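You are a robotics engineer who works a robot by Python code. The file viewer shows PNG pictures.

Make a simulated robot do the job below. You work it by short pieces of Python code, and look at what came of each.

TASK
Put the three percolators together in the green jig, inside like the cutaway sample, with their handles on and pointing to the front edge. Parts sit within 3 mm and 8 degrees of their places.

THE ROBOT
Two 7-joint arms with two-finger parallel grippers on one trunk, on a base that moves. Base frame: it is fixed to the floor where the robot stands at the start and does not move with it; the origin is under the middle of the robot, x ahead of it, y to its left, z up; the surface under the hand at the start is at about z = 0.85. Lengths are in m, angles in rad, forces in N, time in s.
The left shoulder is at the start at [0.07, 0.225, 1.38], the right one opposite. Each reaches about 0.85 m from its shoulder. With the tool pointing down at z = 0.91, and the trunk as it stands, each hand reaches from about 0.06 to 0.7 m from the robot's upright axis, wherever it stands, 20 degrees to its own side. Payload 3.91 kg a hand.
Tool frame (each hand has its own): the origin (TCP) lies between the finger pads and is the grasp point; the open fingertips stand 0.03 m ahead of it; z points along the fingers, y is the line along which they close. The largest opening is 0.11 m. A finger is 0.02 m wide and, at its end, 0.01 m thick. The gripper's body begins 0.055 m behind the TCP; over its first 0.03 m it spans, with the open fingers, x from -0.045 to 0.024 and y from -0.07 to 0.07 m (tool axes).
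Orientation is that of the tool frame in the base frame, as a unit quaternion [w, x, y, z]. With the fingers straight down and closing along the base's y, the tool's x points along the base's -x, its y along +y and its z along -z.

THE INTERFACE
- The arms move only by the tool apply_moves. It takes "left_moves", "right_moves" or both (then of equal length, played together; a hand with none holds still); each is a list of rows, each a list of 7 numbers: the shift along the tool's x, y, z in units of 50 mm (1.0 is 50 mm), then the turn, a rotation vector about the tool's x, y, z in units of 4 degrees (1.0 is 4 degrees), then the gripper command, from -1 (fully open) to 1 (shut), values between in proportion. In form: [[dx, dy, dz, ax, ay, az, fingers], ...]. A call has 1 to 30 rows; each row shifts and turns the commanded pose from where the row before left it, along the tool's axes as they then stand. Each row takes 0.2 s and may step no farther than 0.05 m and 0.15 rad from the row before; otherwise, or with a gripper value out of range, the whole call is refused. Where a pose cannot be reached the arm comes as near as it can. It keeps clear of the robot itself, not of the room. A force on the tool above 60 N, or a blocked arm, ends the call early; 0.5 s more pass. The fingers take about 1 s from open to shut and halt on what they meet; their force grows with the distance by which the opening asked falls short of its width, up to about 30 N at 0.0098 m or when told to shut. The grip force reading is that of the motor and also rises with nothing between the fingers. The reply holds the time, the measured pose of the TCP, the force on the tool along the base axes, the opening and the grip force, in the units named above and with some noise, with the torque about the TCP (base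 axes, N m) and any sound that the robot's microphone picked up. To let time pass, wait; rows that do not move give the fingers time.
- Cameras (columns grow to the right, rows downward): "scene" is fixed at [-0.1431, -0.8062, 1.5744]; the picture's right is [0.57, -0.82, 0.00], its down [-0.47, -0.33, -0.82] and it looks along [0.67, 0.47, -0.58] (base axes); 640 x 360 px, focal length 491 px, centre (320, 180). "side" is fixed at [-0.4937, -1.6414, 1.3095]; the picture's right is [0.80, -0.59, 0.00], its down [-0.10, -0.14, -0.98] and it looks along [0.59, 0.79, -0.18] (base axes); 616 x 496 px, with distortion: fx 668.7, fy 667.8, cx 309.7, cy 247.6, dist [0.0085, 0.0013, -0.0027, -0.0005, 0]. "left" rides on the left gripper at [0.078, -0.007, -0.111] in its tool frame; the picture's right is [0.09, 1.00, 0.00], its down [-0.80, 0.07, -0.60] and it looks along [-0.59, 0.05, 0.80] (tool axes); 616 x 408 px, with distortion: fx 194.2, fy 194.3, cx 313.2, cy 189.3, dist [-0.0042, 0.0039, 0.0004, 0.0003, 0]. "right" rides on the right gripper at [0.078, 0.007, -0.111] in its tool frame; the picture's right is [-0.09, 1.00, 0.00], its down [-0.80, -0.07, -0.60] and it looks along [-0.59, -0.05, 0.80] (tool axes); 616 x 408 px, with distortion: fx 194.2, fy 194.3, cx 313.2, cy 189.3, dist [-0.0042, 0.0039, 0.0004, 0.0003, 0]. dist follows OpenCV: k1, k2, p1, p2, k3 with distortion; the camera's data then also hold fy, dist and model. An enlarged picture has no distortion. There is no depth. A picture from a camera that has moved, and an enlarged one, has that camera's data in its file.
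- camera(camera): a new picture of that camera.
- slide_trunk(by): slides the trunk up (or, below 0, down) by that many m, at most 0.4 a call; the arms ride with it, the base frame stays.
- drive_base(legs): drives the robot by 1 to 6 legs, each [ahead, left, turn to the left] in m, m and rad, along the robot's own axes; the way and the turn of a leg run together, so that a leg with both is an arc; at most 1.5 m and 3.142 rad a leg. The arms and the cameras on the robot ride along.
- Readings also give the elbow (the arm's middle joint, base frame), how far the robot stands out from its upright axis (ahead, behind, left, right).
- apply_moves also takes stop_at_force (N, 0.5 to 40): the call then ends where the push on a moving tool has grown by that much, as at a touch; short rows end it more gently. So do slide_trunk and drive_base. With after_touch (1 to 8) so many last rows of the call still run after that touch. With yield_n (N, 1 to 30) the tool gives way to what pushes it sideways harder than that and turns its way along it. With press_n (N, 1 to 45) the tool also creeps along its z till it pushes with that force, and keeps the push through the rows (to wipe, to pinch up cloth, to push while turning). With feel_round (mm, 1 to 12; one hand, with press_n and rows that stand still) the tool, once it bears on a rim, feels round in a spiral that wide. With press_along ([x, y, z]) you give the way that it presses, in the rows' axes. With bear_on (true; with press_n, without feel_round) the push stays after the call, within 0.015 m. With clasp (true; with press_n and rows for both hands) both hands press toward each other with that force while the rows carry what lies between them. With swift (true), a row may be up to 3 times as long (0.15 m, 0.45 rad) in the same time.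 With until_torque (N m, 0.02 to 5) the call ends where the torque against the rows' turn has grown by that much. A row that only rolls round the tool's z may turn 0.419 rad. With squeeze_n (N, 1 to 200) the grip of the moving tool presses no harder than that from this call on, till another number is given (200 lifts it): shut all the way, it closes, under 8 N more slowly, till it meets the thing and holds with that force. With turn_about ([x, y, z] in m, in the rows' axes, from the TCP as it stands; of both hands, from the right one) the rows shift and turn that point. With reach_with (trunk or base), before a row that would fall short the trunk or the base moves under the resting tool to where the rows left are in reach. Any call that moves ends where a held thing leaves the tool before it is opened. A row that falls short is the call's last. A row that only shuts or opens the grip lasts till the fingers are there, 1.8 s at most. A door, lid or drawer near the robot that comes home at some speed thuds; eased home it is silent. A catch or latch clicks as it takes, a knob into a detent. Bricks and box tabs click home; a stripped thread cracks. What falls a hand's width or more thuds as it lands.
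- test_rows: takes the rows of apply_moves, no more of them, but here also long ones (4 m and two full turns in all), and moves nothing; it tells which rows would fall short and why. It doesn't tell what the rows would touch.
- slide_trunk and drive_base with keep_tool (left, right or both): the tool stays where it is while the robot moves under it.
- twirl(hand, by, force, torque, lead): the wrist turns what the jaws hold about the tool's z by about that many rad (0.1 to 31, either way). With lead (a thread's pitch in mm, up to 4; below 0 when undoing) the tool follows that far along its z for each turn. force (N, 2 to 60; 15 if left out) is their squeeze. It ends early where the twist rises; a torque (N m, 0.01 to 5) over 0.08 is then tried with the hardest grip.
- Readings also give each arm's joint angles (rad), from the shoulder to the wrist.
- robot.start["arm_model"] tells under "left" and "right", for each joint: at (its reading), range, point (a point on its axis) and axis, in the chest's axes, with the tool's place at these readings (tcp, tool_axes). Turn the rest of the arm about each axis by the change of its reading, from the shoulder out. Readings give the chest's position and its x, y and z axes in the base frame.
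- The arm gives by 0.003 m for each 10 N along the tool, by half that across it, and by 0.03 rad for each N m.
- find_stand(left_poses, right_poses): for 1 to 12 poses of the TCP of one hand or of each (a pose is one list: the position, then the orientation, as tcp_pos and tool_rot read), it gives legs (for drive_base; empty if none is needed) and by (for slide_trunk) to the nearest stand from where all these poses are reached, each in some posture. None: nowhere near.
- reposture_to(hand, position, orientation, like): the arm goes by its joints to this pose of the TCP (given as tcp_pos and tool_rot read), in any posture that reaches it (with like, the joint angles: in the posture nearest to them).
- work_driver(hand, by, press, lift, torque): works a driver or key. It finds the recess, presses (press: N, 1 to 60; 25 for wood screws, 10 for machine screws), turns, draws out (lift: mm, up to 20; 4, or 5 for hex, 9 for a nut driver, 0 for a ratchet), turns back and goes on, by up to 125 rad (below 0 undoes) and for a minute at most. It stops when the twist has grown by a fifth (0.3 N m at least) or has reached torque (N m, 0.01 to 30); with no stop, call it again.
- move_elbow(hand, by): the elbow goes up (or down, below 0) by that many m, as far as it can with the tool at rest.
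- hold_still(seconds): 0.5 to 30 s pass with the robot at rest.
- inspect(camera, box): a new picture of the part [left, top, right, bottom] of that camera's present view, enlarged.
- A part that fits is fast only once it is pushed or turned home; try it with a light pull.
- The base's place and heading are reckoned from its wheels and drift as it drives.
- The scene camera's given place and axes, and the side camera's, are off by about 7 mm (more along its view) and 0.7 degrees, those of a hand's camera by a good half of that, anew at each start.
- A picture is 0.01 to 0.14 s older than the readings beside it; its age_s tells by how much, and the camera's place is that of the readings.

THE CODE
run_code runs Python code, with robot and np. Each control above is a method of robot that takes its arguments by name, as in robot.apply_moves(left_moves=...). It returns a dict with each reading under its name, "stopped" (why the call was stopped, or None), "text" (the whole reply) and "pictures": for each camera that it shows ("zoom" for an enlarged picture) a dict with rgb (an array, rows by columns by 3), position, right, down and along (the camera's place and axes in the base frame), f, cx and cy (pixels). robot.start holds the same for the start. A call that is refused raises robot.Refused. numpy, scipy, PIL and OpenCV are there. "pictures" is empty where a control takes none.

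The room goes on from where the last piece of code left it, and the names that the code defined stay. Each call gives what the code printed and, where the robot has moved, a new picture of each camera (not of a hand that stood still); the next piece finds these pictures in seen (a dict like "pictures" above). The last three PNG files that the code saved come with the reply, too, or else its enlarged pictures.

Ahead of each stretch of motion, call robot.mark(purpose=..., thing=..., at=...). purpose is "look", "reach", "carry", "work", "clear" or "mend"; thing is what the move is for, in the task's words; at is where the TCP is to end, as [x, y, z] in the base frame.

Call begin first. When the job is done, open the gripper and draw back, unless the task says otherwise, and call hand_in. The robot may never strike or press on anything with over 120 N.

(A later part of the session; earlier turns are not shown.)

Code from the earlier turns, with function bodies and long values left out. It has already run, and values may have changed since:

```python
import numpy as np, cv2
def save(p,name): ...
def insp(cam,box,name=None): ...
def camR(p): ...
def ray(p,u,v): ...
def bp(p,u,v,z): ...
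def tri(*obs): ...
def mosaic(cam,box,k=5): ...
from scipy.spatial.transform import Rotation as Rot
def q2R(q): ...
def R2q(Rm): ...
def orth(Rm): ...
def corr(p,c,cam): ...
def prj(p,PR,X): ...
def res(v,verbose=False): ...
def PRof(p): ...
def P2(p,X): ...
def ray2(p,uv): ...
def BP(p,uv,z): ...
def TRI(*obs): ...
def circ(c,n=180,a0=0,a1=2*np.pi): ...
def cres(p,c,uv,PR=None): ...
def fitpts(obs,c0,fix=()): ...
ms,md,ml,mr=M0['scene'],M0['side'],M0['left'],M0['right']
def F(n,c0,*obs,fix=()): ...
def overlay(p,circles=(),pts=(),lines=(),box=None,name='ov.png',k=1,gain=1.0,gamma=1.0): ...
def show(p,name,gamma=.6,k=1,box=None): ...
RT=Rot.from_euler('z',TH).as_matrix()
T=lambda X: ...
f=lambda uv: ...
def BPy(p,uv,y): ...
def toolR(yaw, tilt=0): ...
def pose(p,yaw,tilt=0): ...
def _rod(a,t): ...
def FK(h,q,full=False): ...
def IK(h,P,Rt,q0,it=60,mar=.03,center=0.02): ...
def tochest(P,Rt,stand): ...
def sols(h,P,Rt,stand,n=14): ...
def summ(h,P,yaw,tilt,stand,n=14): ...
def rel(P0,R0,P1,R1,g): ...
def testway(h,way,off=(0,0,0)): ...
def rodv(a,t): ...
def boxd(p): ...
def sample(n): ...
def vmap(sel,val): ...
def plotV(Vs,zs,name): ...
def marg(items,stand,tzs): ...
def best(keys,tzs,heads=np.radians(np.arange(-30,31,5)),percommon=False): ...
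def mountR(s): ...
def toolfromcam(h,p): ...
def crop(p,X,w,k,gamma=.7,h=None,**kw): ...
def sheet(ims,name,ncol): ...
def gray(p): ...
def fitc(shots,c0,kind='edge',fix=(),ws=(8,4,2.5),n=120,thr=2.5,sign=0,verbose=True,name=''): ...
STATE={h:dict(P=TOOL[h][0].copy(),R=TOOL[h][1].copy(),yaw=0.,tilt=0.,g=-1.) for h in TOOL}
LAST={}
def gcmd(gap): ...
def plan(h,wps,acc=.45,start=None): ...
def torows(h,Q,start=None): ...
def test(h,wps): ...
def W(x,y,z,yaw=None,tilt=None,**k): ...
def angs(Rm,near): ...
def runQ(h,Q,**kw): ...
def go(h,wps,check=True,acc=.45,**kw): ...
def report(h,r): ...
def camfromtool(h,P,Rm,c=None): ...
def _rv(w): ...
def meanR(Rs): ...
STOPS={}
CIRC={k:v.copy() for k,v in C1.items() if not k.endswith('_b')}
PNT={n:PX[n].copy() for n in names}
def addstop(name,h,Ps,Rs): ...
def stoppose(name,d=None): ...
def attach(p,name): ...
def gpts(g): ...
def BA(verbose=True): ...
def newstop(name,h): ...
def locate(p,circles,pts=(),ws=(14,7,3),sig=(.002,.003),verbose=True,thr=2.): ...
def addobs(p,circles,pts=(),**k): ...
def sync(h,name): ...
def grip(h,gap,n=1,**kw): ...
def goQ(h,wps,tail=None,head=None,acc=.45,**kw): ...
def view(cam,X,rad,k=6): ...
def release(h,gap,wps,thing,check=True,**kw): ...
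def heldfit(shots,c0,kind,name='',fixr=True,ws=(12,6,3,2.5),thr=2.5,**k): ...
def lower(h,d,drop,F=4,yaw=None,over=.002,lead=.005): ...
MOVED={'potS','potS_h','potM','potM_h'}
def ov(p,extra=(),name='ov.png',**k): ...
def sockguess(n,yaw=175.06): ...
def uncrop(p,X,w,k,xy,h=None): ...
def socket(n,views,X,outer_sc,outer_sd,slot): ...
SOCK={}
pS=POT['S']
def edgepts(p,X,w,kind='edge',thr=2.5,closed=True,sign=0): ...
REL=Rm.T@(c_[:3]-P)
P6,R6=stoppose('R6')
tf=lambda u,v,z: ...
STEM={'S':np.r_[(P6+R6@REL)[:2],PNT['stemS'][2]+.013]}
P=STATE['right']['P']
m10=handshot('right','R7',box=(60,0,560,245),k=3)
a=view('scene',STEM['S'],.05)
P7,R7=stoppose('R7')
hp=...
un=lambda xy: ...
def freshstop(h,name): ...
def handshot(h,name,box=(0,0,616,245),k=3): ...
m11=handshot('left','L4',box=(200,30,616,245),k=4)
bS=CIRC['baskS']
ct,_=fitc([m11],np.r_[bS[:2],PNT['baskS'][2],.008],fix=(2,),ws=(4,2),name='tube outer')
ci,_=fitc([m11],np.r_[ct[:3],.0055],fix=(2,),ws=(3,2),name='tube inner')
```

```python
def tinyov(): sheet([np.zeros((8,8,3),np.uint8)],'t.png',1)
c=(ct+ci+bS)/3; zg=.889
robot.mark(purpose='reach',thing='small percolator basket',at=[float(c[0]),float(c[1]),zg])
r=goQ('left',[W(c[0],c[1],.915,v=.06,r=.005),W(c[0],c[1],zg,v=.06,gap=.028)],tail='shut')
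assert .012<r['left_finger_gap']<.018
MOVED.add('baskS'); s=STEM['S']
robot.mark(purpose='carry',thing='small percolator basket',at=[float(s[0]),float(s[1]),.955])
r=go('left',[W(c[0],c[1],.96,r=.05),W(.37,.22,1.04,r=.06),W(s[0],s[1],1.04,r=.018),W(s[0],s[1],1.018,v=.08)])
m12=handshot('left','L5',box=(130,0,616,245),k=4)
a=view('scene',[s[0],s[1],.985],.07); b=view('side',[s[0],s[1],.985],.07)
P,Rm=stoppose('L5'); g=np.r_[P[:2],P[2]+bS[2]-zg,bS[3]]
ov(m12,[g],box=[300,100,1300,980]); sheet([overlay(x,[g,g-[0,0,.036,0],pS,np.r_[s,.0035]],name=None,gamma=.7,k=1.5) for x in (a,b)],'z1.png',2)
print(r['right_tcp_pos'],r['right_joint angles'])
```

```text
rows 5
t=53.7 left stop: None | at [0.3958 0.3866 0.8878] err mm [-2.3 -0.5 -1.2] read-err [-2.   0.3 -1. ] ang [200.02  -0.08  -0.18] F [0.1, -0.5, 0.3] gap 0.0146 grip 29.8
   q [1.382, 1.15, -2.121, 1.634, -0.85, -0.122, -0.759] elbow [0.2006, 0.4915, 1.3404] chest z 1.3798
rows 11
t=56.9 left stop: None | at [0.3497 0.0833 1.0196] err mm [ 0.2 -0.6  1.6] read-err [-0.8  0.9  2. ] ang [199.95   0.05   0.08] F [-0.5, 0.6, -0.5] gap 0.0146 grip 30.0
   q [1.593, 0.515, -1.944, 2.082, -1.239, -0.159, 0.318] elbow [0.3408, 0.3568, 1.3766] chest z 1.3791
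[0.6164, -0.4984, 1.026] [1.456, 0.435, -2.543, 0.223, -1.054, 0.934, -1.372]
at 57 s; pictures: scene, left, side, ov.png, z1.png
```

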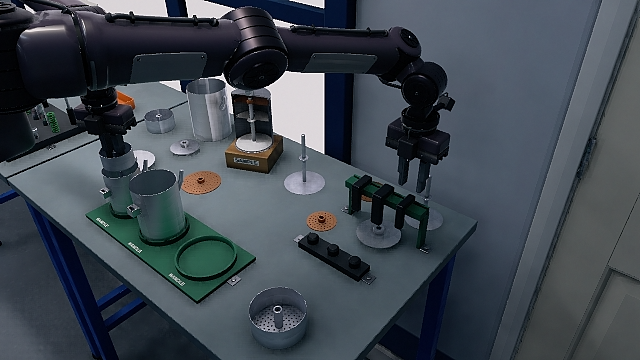

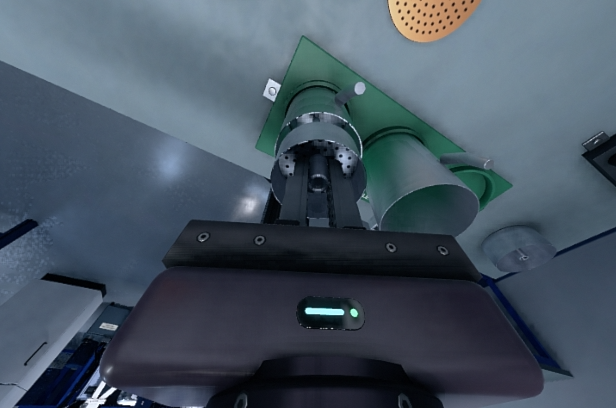

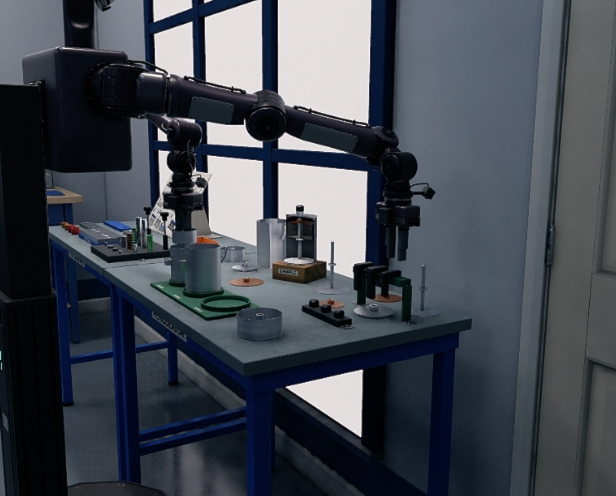

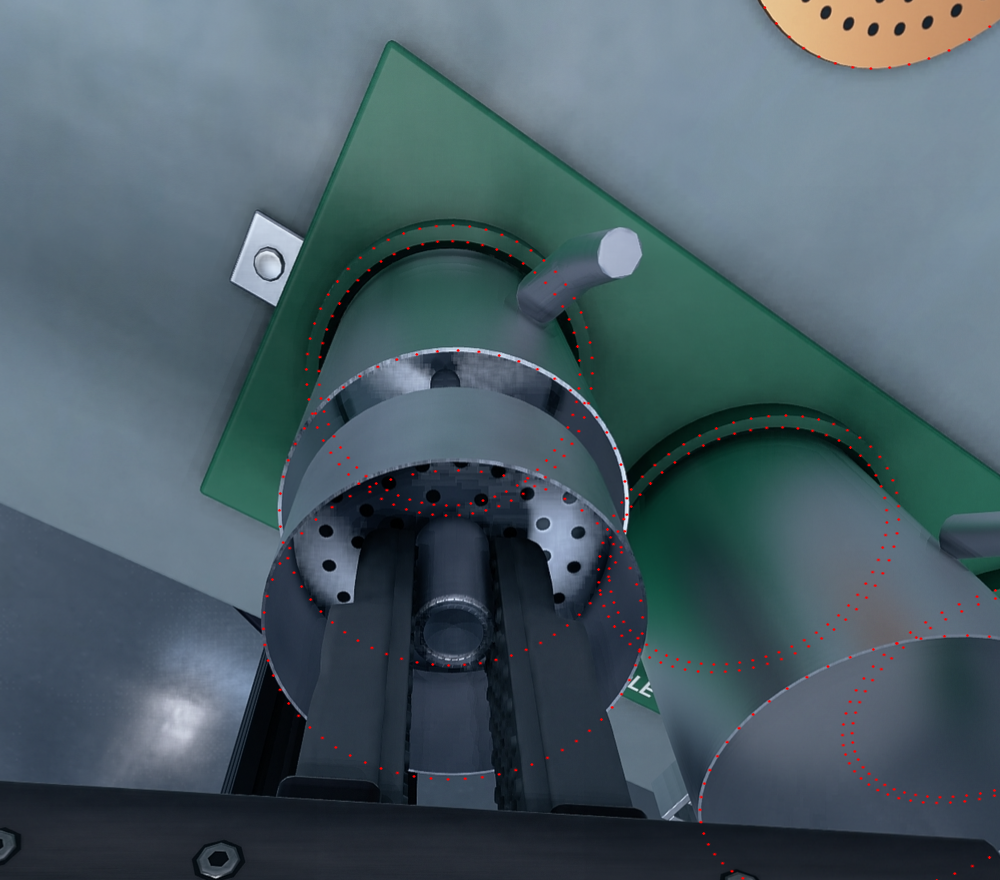

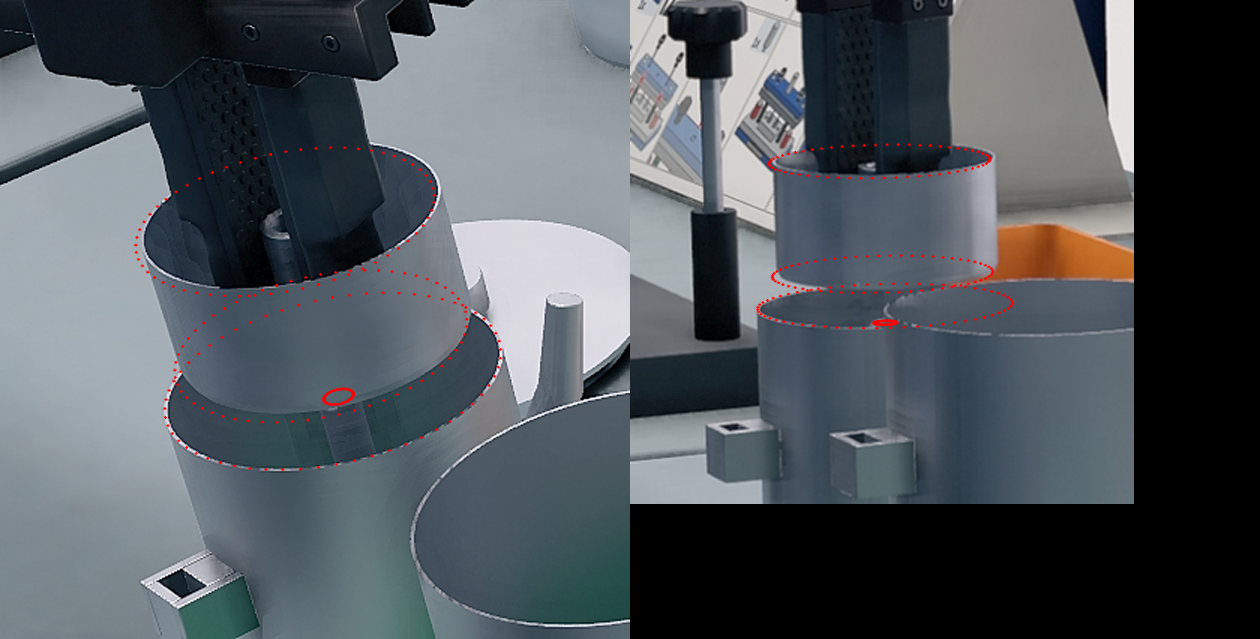

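```python
locate(m12,[('potS_j',(-50,100)),('potM_j',(-30,130)),'spreadL',('ringS_o',(-20,90))],[('scrJL',(568,364))],ws=(5,3,2),thr=1.5); sync('left','L5')
c_,ob_=heldfit([m12,a,b],g+[.002,0,.001,0],'ridge','rim',ws=(6,3,2),thr=1.5)
ch,_=heldfit([m12],c_,'ridge','hand',ws=(3,2),thr=1.5); cf,_=heldfit([a,b],c_,'ridge','fixed',ws=(3,2),thr=1.5)
P,Rm=stoppose('L5'); print('in tool',Rm.T@(c_[:3]-P))
sheet([overlay(x,[c_,c_-[0,0,.036,-.0004]],name=None,gamma=.7,k=1.5) for x in (a,b)],'z1.png',2)
assert np.abs(ch-cf)[:2].max()<.001
r=lower('left',s-c_[:3],c_[2]-.948,F=2.5,over=.004,lead=.005)
```

```text
L5 d [-0.2 -0.1 -0.1 -0.8  0.   1.5] [('potS_j', 47, 0.12), ('potM_j', 54, 0.06), ('spreadL', 47, 0.13), ('ringS_o', 35, 0.4)]
sync [-0.5  0.1  1.7] ang [200.08   0.12   0.09]
rim [0.3513 0.0847 1.0152 0.0342] D=68.4 left 48/63 0.52|scene 74/82 0.53|side 44/58 0.64
hand [0.3508 0.0847 1.0148 0.0342] D=68.4 left 51/64 0.46
fixed [0.3516 0.0851 1.0149 0.0342] D=68.4 scene 75/83 0.48|side 47/58 0.76
in tool [0.0023 0.0001 0.0045]
shift mm [-1.7 -0.8  0. ] drop 67.2
rows 15
t=60.6 left stop: stopped in row 15 (left hand): the force on the tool changed by as much as was asked; the commanded pose now lies on the row's line, as far along as the tool got | at [0.3478 0.0823 0.9511] err mm [ 0.5 -1.   2.6] read-err [0.7 2.  1.9] ang [200.06   0.15  -0.03] F [0.1, -0.4, -0.7] gap 0.0146 grip 30.3
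   q [1.45, 0.471, -2.028, 1.943, -1.121, -0.283, 0.211] elbow [0.3405, 0.3457, 1.3381] chest z 1.379
    ["stopped in row 15 (left hand): the force on the tool changed by as much as was asked; the commanded pose now lies on the row's line, as far along as the tool got"]
at 61 s; pictures: scene, left, side, z1.png
```

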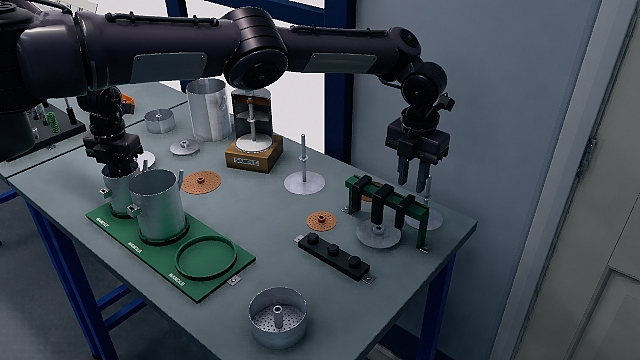

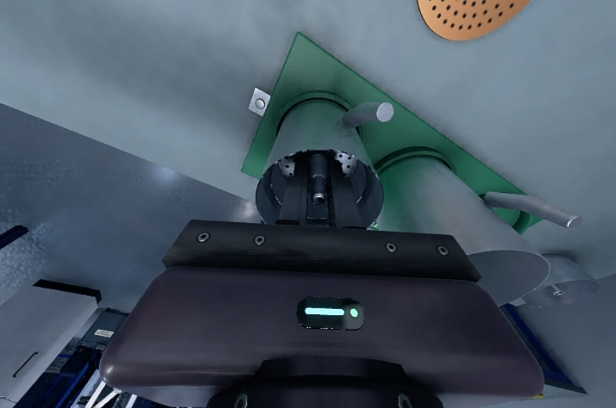

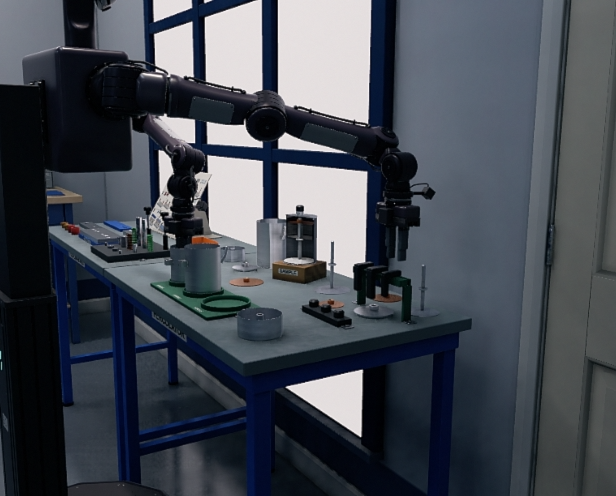

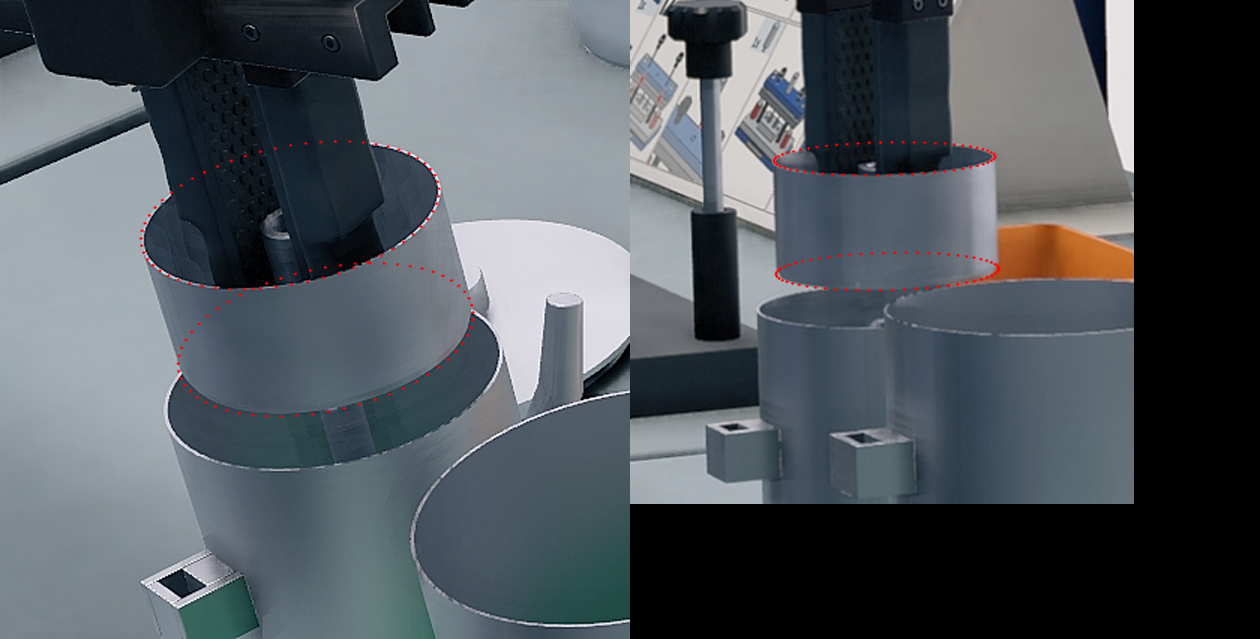

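```python
def tcp_for(tip,yaw,tilt): return np.array(tip,float)-.03*toolR(yaw,tilt)[:,2]
def w5(h,P,yaw,tilt,stand=(0,0)):
    return np.linalg.norm(np.array(P)-.265*toolR(yaw,tilt)[:,2]-[.07+stand[0],(.225 if h=='left' else -.225)+stand[1],1.38])
STATE['left']['P']=(STATE['left']['A'][0]+np.array(LAST['left_tcp_pos']))/2
lS=CIRC['lidS']; print(PNT['lidS'],lS); tL=tcp_for([lS[0],lS[1],.8635],355,12); print(tL,w5('left',tL,355,12))
P=STATE['left']['P']
r=release('left',.026,[W(P[0],P[1],1.04,r=.03,v=.13),W(.47,.2,1.05,300,6,gap=.04,r=.06),W(tL[0],tL[1],1.0,355,12,r=.04),W(tL[0],tL[1],tL[2]+.028,v=.12)],'small percolator basket')
a=view('scene',STEM['S'],.05)
cs,_=fitc([a],np.r_[STEM['S'],.0035],fix=(2,3),ws=(4,2),n=40,name='stem top'); cb,_=fitc([(a,(-60,100))],np.r_[STEM['S'][:2],.9465,.0342],'ridge',fix=(2,3),ws=(5,2),name='basket rim',thr=1)
sheet([overlay(a,[pS,cs,cb],name=None,k=2,gamma=.6)],'z1.png',1)
```

```text
[0.612  0.1873 0.8712] [0.6124 0.1872 0.8575 0.041 ]
[0.6062 0.1878 0.8928] 0.5335313830929225
rows 28
t=67.2 left stop: None | at [0.6041 0.1867 0.9196] err mm [-2.1 -1.1 -1.2] read-err [-2.   0.7 -0.9] ang [354.88  12.18  -0.12] F [-0.7, 0.4, -0.2] gap 0.0401 grip 0.1
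   q [1.302, 0.483, -1.815, 1.101, -0.946, -0.162, 2.1] elbow [0.3358, 0.3456, 1.3013] chest z 1.3806
stem top [0.3503 0.0845 0.9629 0.0035] D=7.0 scene 36/40 0.71
basket rim [0.349  0.0828 0.9465 0.0342] D=68.4 scene 27/30 0.57
at 67 s; pictures: scene, left, side, z1.png
```

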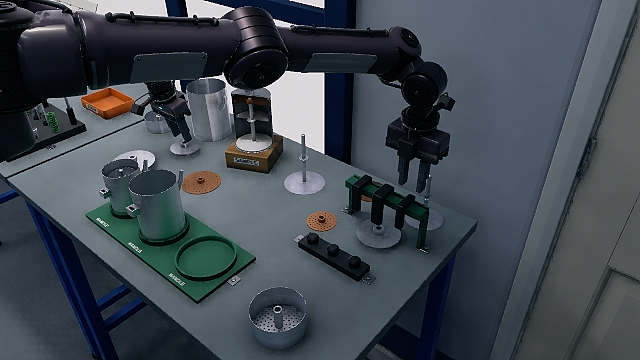

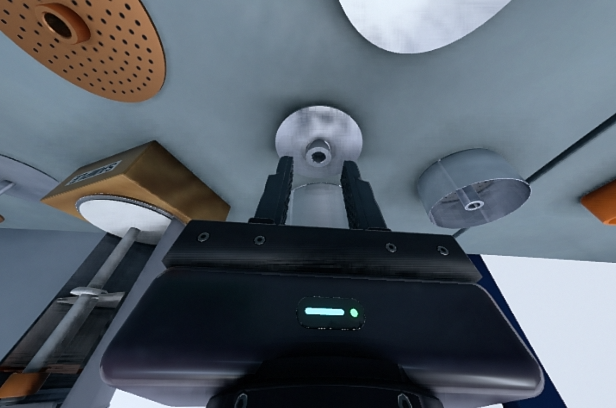

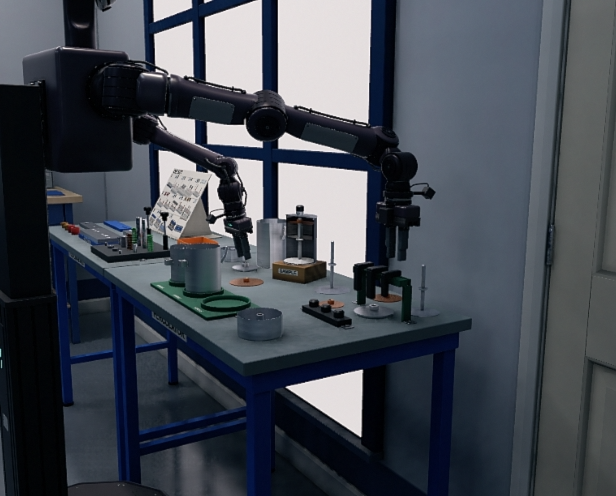

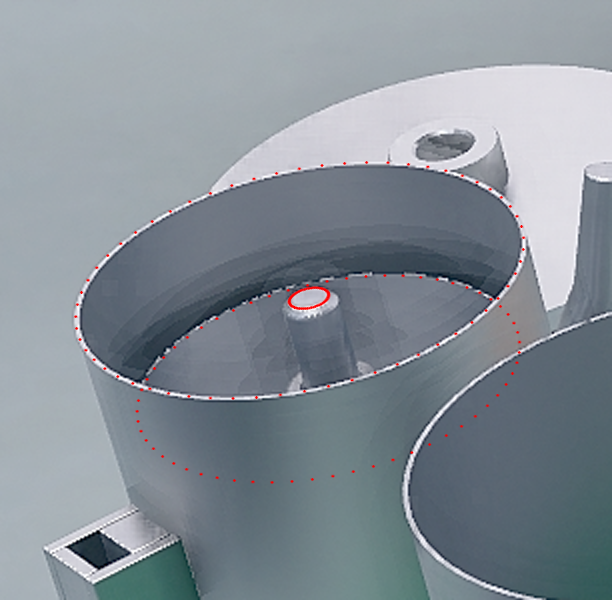

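```python
HV=dict(S=-.4404,M=-.3307,L=-.3856); YT=175.0
tH=tcp_for(tf(.655,HV['S'],.9562),YT,-12); print(tH,w5('right',tH,YT,-12))
mm=handshot('right','R8',box=(60,0,400,245),k=3); locate(mm,['stemM','spreadM','stemL','knob0','knob2'],ws=(6,3,2)); sync('right','R8')
robot.mark(purpose='reach',thing='small percolator handle',at=list(map(float,tH)))
r=go('right',[W(tH[0],tH[1],tH[2]+.02,YT,-12,v=.07)])
m13=handshot('right','R9',box=(60,0,460,245),k=3); locate(m13,['stemM','spreadM','stemL'],ws=(12,6,3,2),sig=(.003,.003)); sync('right','R9')
ov(m13,gamma=.6,lines=[[tf(.669,HV['S']+.005,.9672),tf(.669,HV['S']-.005,.9672),tf(.624,HV['S']-.005,.9672),tf(.624,HV['S']+.005,.9672),tf(.669,HV['S']+.005,.9672)]]);
```

```text
[ 0.6076 -0.4957  0.9855] 0.5674228425619949
R8 d [ 1.4 -0.2  0.7  1.   1.8 -0.4] [('stemM', 78, 0.09), ('spreadM', 86, 0.14), ('stemL', 80, 0.13), ('knob0', 111, 0.63), ('knob2', 115, 0.78)]
sync [ 0.6 -1.8 -0.6] ang [175.13   0.07  -0.09]
rows 6
t=69.4 right stop: None | at [ 0.6038 -0.4903  1.0057] err mm [-3.7  5.4  0.2] read-err [-6.   4.2 -1.9] ang [174.88 -12.03  -0.26] F [0.2, -0.3, 0.4] gap 0.0296 grip 0.0
   q [1.482, 0.895, -1.885, 0.894, -1.016, 0.164, -1.401] elbow [0.2739, -0.447, 1.3537] chest z 1.3808
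R9 d [ 0.2 -0.7  0.3  2.4  0.8  0.4] [('stemM', 105, 0.07), ('spreadM', 120, 0.16), ('stemL', 97, 0.24)]
sync [-4.6  4.  -0.5] ang [174.93 -11.97  -0.33]
at 69 s; pictures: scene, right, side, ov.png
```

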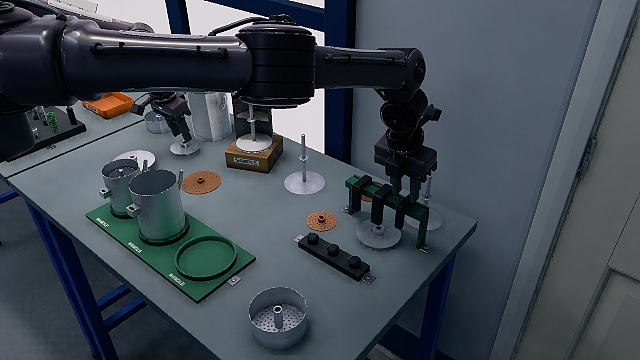

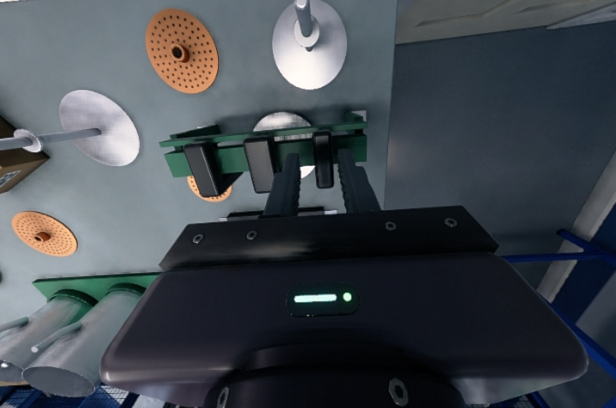

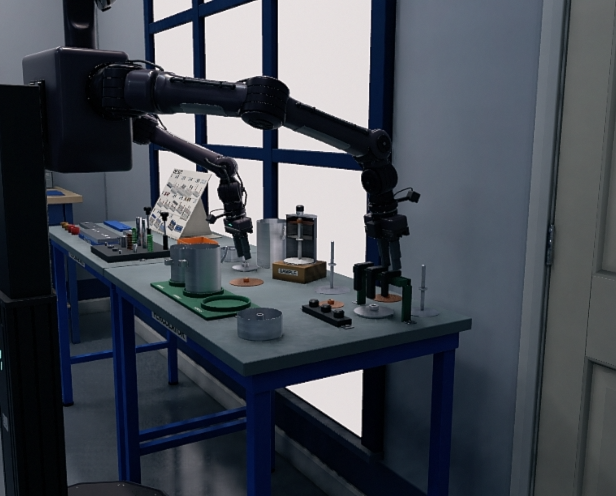

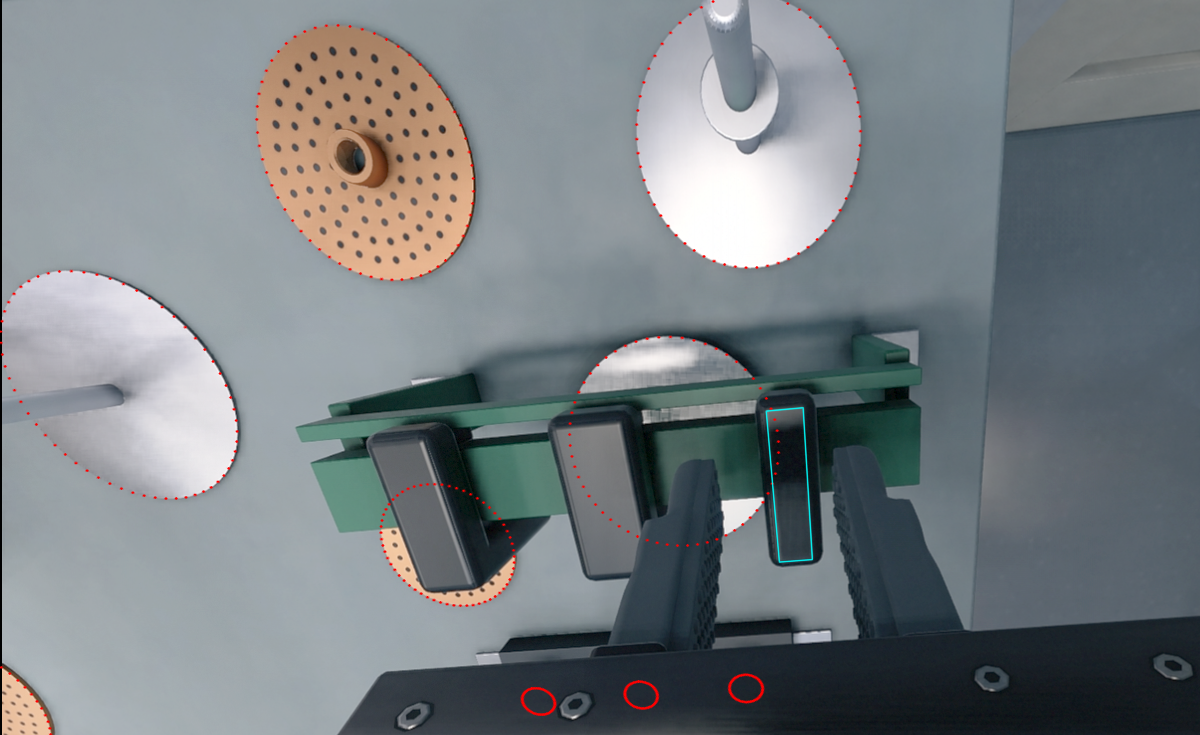

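```python
r=goQ('right',[W(tH[0],tH[1],tH[2]+.011,v=.04,r=.004),W(*tH,v=.04,gap=.027)],tail='shut')
assert .010<r['right_finger_gap']<.016
OFF=tf(.6668,HV['S'],.952)-tH; SOCK['S']=SOCK['S']+[.0001,.0003,0]
tP=SOCK['S']-OFF; hv=tP+tf(-.003,0,.030); print(tP,hv)
robot.mark(purpose='carry',thing='small percolator handle',at=list(map(float,tP)))
r=go('right',[W(tH[0],tH[1],tH[2]+.055,v=.09,r=.025),W(.48,-.27,1.095,r=.08),W(hv[0]-.004,hv[1],1.095,r=.04),W(*hv,v=.1)])
m14=handshot('right','R10',box=(130,0,616,245),k=4)
a=view('scene',SOCK['S']+[-.01,0,.02],.055); b=view('side',SOCK['S']+[-.01,0,.02],.055)
ov(m14,box=[300,100,1300,980],gamma=.6); sheet([overlay(x,pts=[SOCK['S']],name=None,gamma=.55,k=k) for x,k in ((a,2.3),(b,2.8))],'z1.png',2)
```

```text
rows 4
t=70.8 right stop: None | at [ 0.607  -0.4955  0.9864] err mm [-0.6  0.2  0.9] read-err [-0.6 -0.3 -0.1] ang [175.07 -11.96   0.08] F [-0.3, -0.6, 0.4] gap 0.0163 grip 29.8
   q [1.435, 0.846, -1.894, 0.805, -0.977, 0.195, -1.422] elbow [0.2798, -0.4369, 1.3436] chest z 1.3808
Traceback (most recent call last):
  File "code51", line 3, in <module>
    assert .010<r['right_finger_gap']<.016
           ^^^^^^^^^^^^^^^^^^^^^^^^^^^^^^^
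AssertionError
at 71 s; pictures: scene, right, side
```

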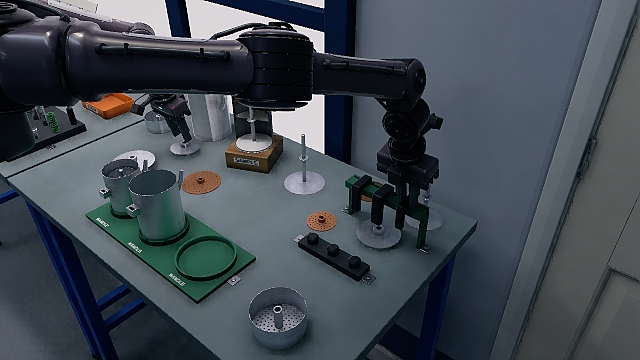

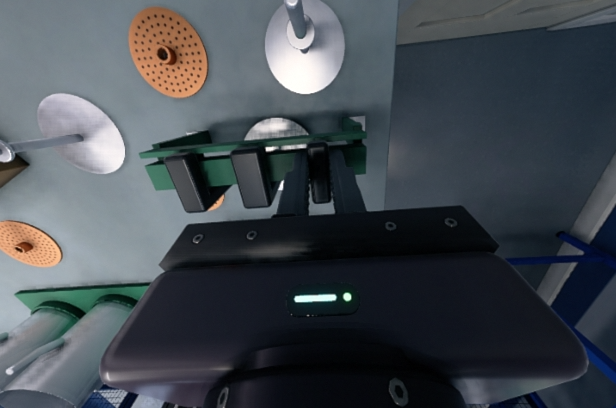

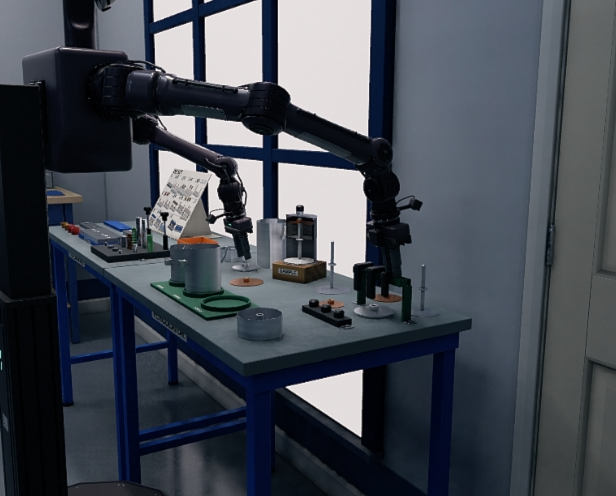

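```python
mg=handshot('right','R9b',box=(60,0,460,245),k=4); locate(mg,['stemM','spreadM','stemL'],ws=(8,4,2)); sync('right','R9b')
Pg,Rg=stoppose('R9b')
OFF=tf(.6668,HV['S'],.952)-Pg; OFF-=RT[:,1]*(OFF@RT[:,1]); SOCK['S']=SOCK['S']+[.0001,.0003,0]
tP=SOCK['S']-OFF; hv=tP+tf(-.003,0,.030); print(tP,hv)
robot.mark(purpose='carry',thing='small percolator handle',at=list(map(float,tP)))
r=go('right',[W(Pg[0],Pg[1],Pg[2]+.055,v=.09,r=.025),W(.48,-.27,1.095,r=.08),W(hv[0]-.004,hv[1],1.095,r=.04),W(*hv,v=.1)])
m14=handshot('right','R10',box=(130,0,616,245),k=4)
a=view('scene',SOCK['S']+[-.01,0,.02],.055); b=view('side',SOCK['S']+[-.01,0,.02],.055)
ov(m14,box=[300,100,1300,980],gamma=.6); sheet([overlay(x,pts=[SOCK['S']],name=None,gamma=.55,k=k) for x,k in ((a,2.3),(b,2.8))],'z1.png',2)
```

```text
R9b d [ 0.7 -0.7  0.2  0.8 -0.5 -0.1] [('stemM', 103, 0.1), ('spreadM', 120, 0.23), ('stemL', 77, 0.27)]
sync [ 0.1 -0.7  0.5] ang [175.04 -11.96  -0.04]
[0.2814 0.0902 0.9679] [0.2784 0.0904 0.9979]
rows 23
t=76.6 right stop: None | at [0.2776 0.091  0.9976] err mm [-0.8  0.6 -0.4] read-err [ 0.2  1.4 -0.8] ang [174.96 -12.01   0.23] F [0.1, 0.3, -0.4] gap 0.0163 grip 30.0
   q [1.651, -0.309, -2.051, 1.836, -1.192, -0.225, 0.648] elbow [0.3523, -0.1153, 1.4006] chest z 1.3834
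at 77 s; pictures: scene, right, side, ov.png, z1.png
```

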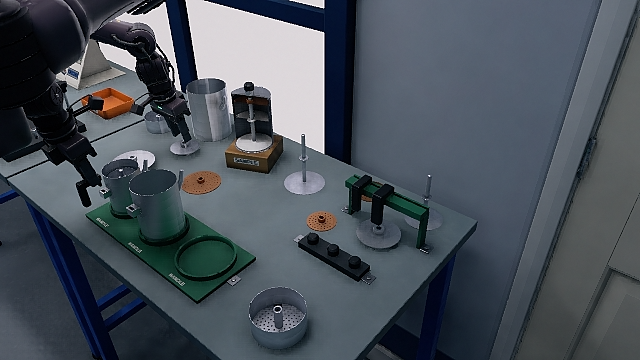

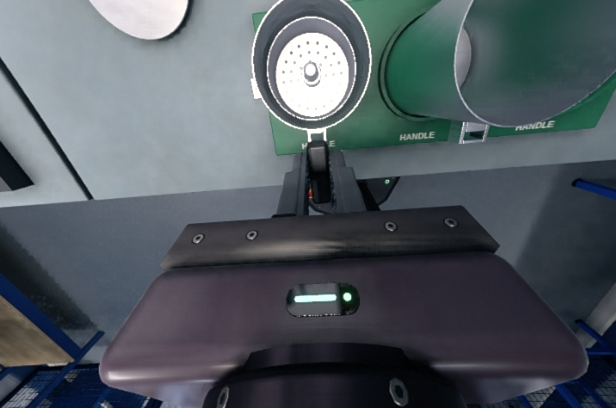

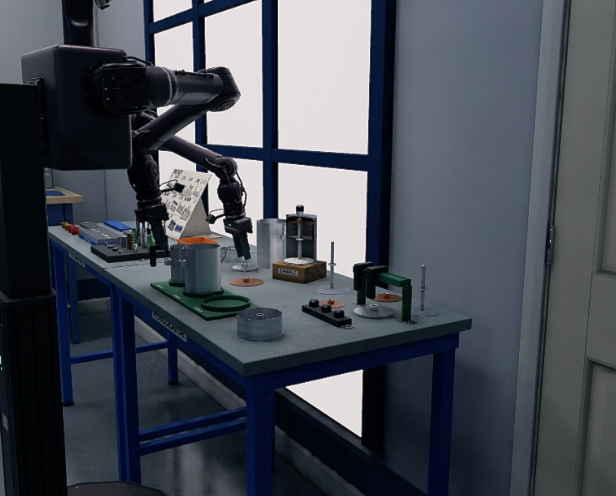

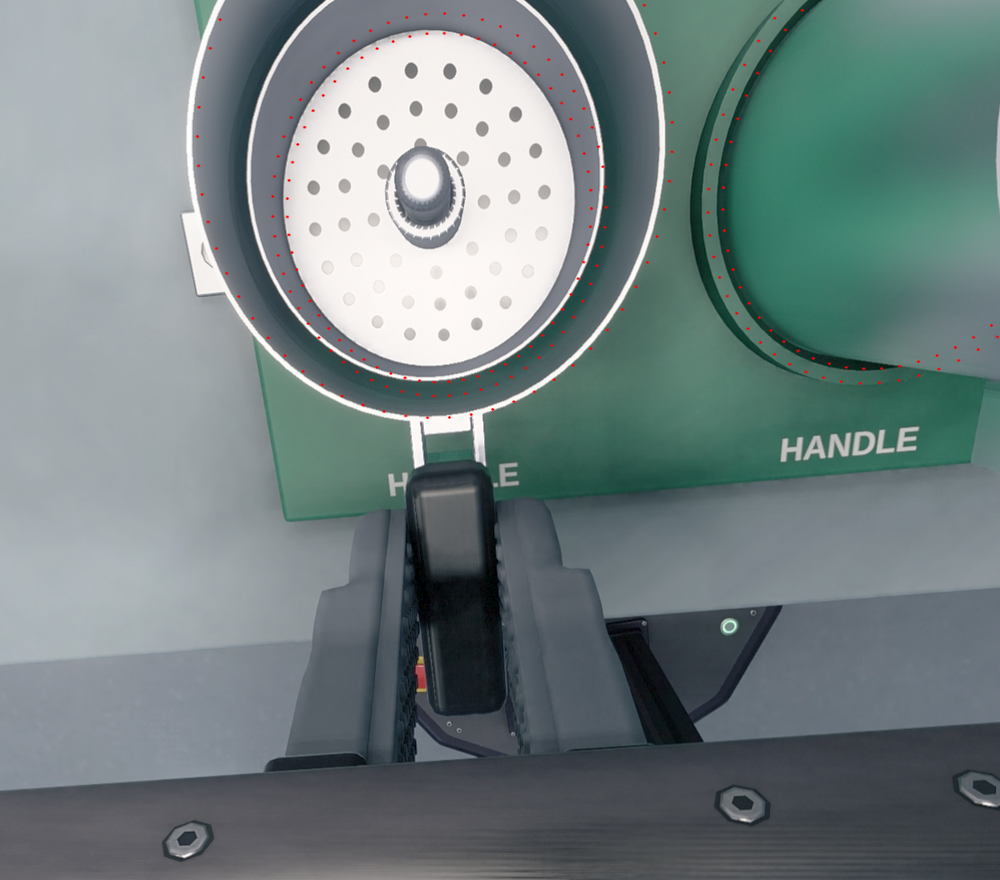

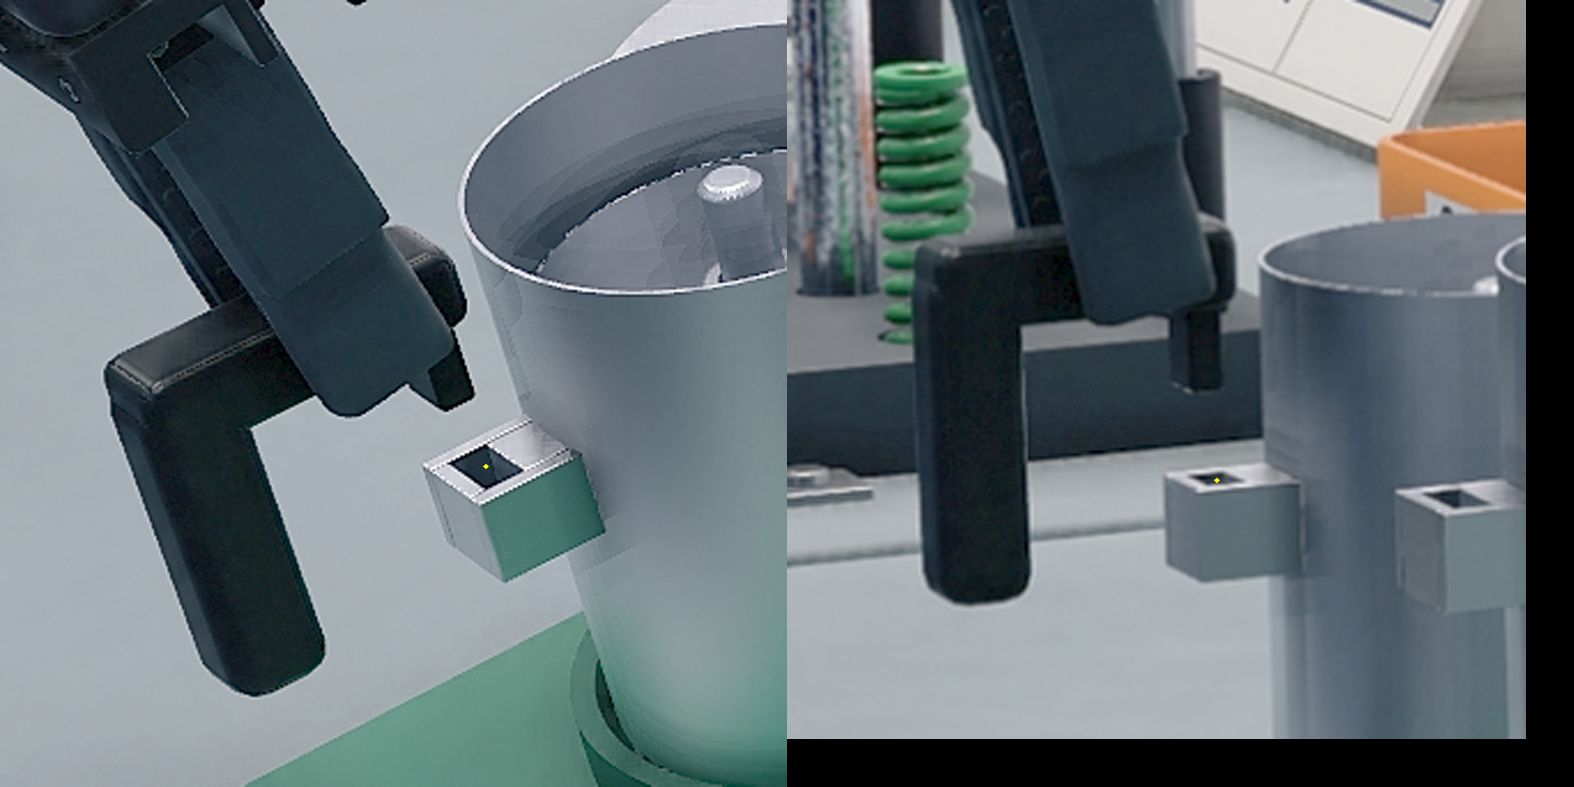

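```python
locate(m14,['potS_j','potM_j',('ringM_i',(60,150)),('ringM_o',(60,150))],[('jigFL',(586,619))],ws=(10,5,3,2),thr=1.5); sync('right','R10')
P10,R10=stoppose('R10'); tabtop=P10+R10@(Rg.T@OFF); print('tab top by grip',tabtop)
def boxlines(c,w,t,h,yaw=-4.94):
    Rz=Rot.from_euler('z',yaw,degrees=True).as_matrix(); q=np.array([[-t/2,w/2,0],[t/2,w/2,0],[t/2,-w/2,0],[-t/2,-w/2,0],[-t/2,w/2,0]])@Rz.T+c
    return [q]+([q+[0,0,h]]+[np.array([x,x+[0,0,h]]) for x in q[:4]] if h else [])
Xc=SOCK['S']+[-.001,0,.011]
sheet([crop(x,Xc,55,8,gamma=.5) for x in (a,b)],'z1.png',2)
sheet([crop(x,Xc,55,8,gamma=.5,lines=boxlines(tabtop-[0,0,.014],.010,.0058,.014)+boxlines(SOCK['S'],.0112,.0068,0)) for x in (a,b)],'z2.png',2)
sheet([crop(m14,SOCK['S'],90,5,gamma=.6,lines=boxlines(SOCK['S'],.0112,.0068,0))],'z3.png',1)
```

```text
R10 d [-0.  -1.7  0.3 -0.3  0.2  2.1] [('potS_j', 100, 0.24), ('potM_j', 59, 0.23), ('ringM_i', 31, 0.09), ('ringM_o', 31, 0.14)]
sync [-0.3 -0.7 -0.3] ang [175.12 -11.97   0.12]
tab top by grip [0.2959 0.0881 0.9635]
at 77 s; pictures: z1.png, z2.png, z3.png
```

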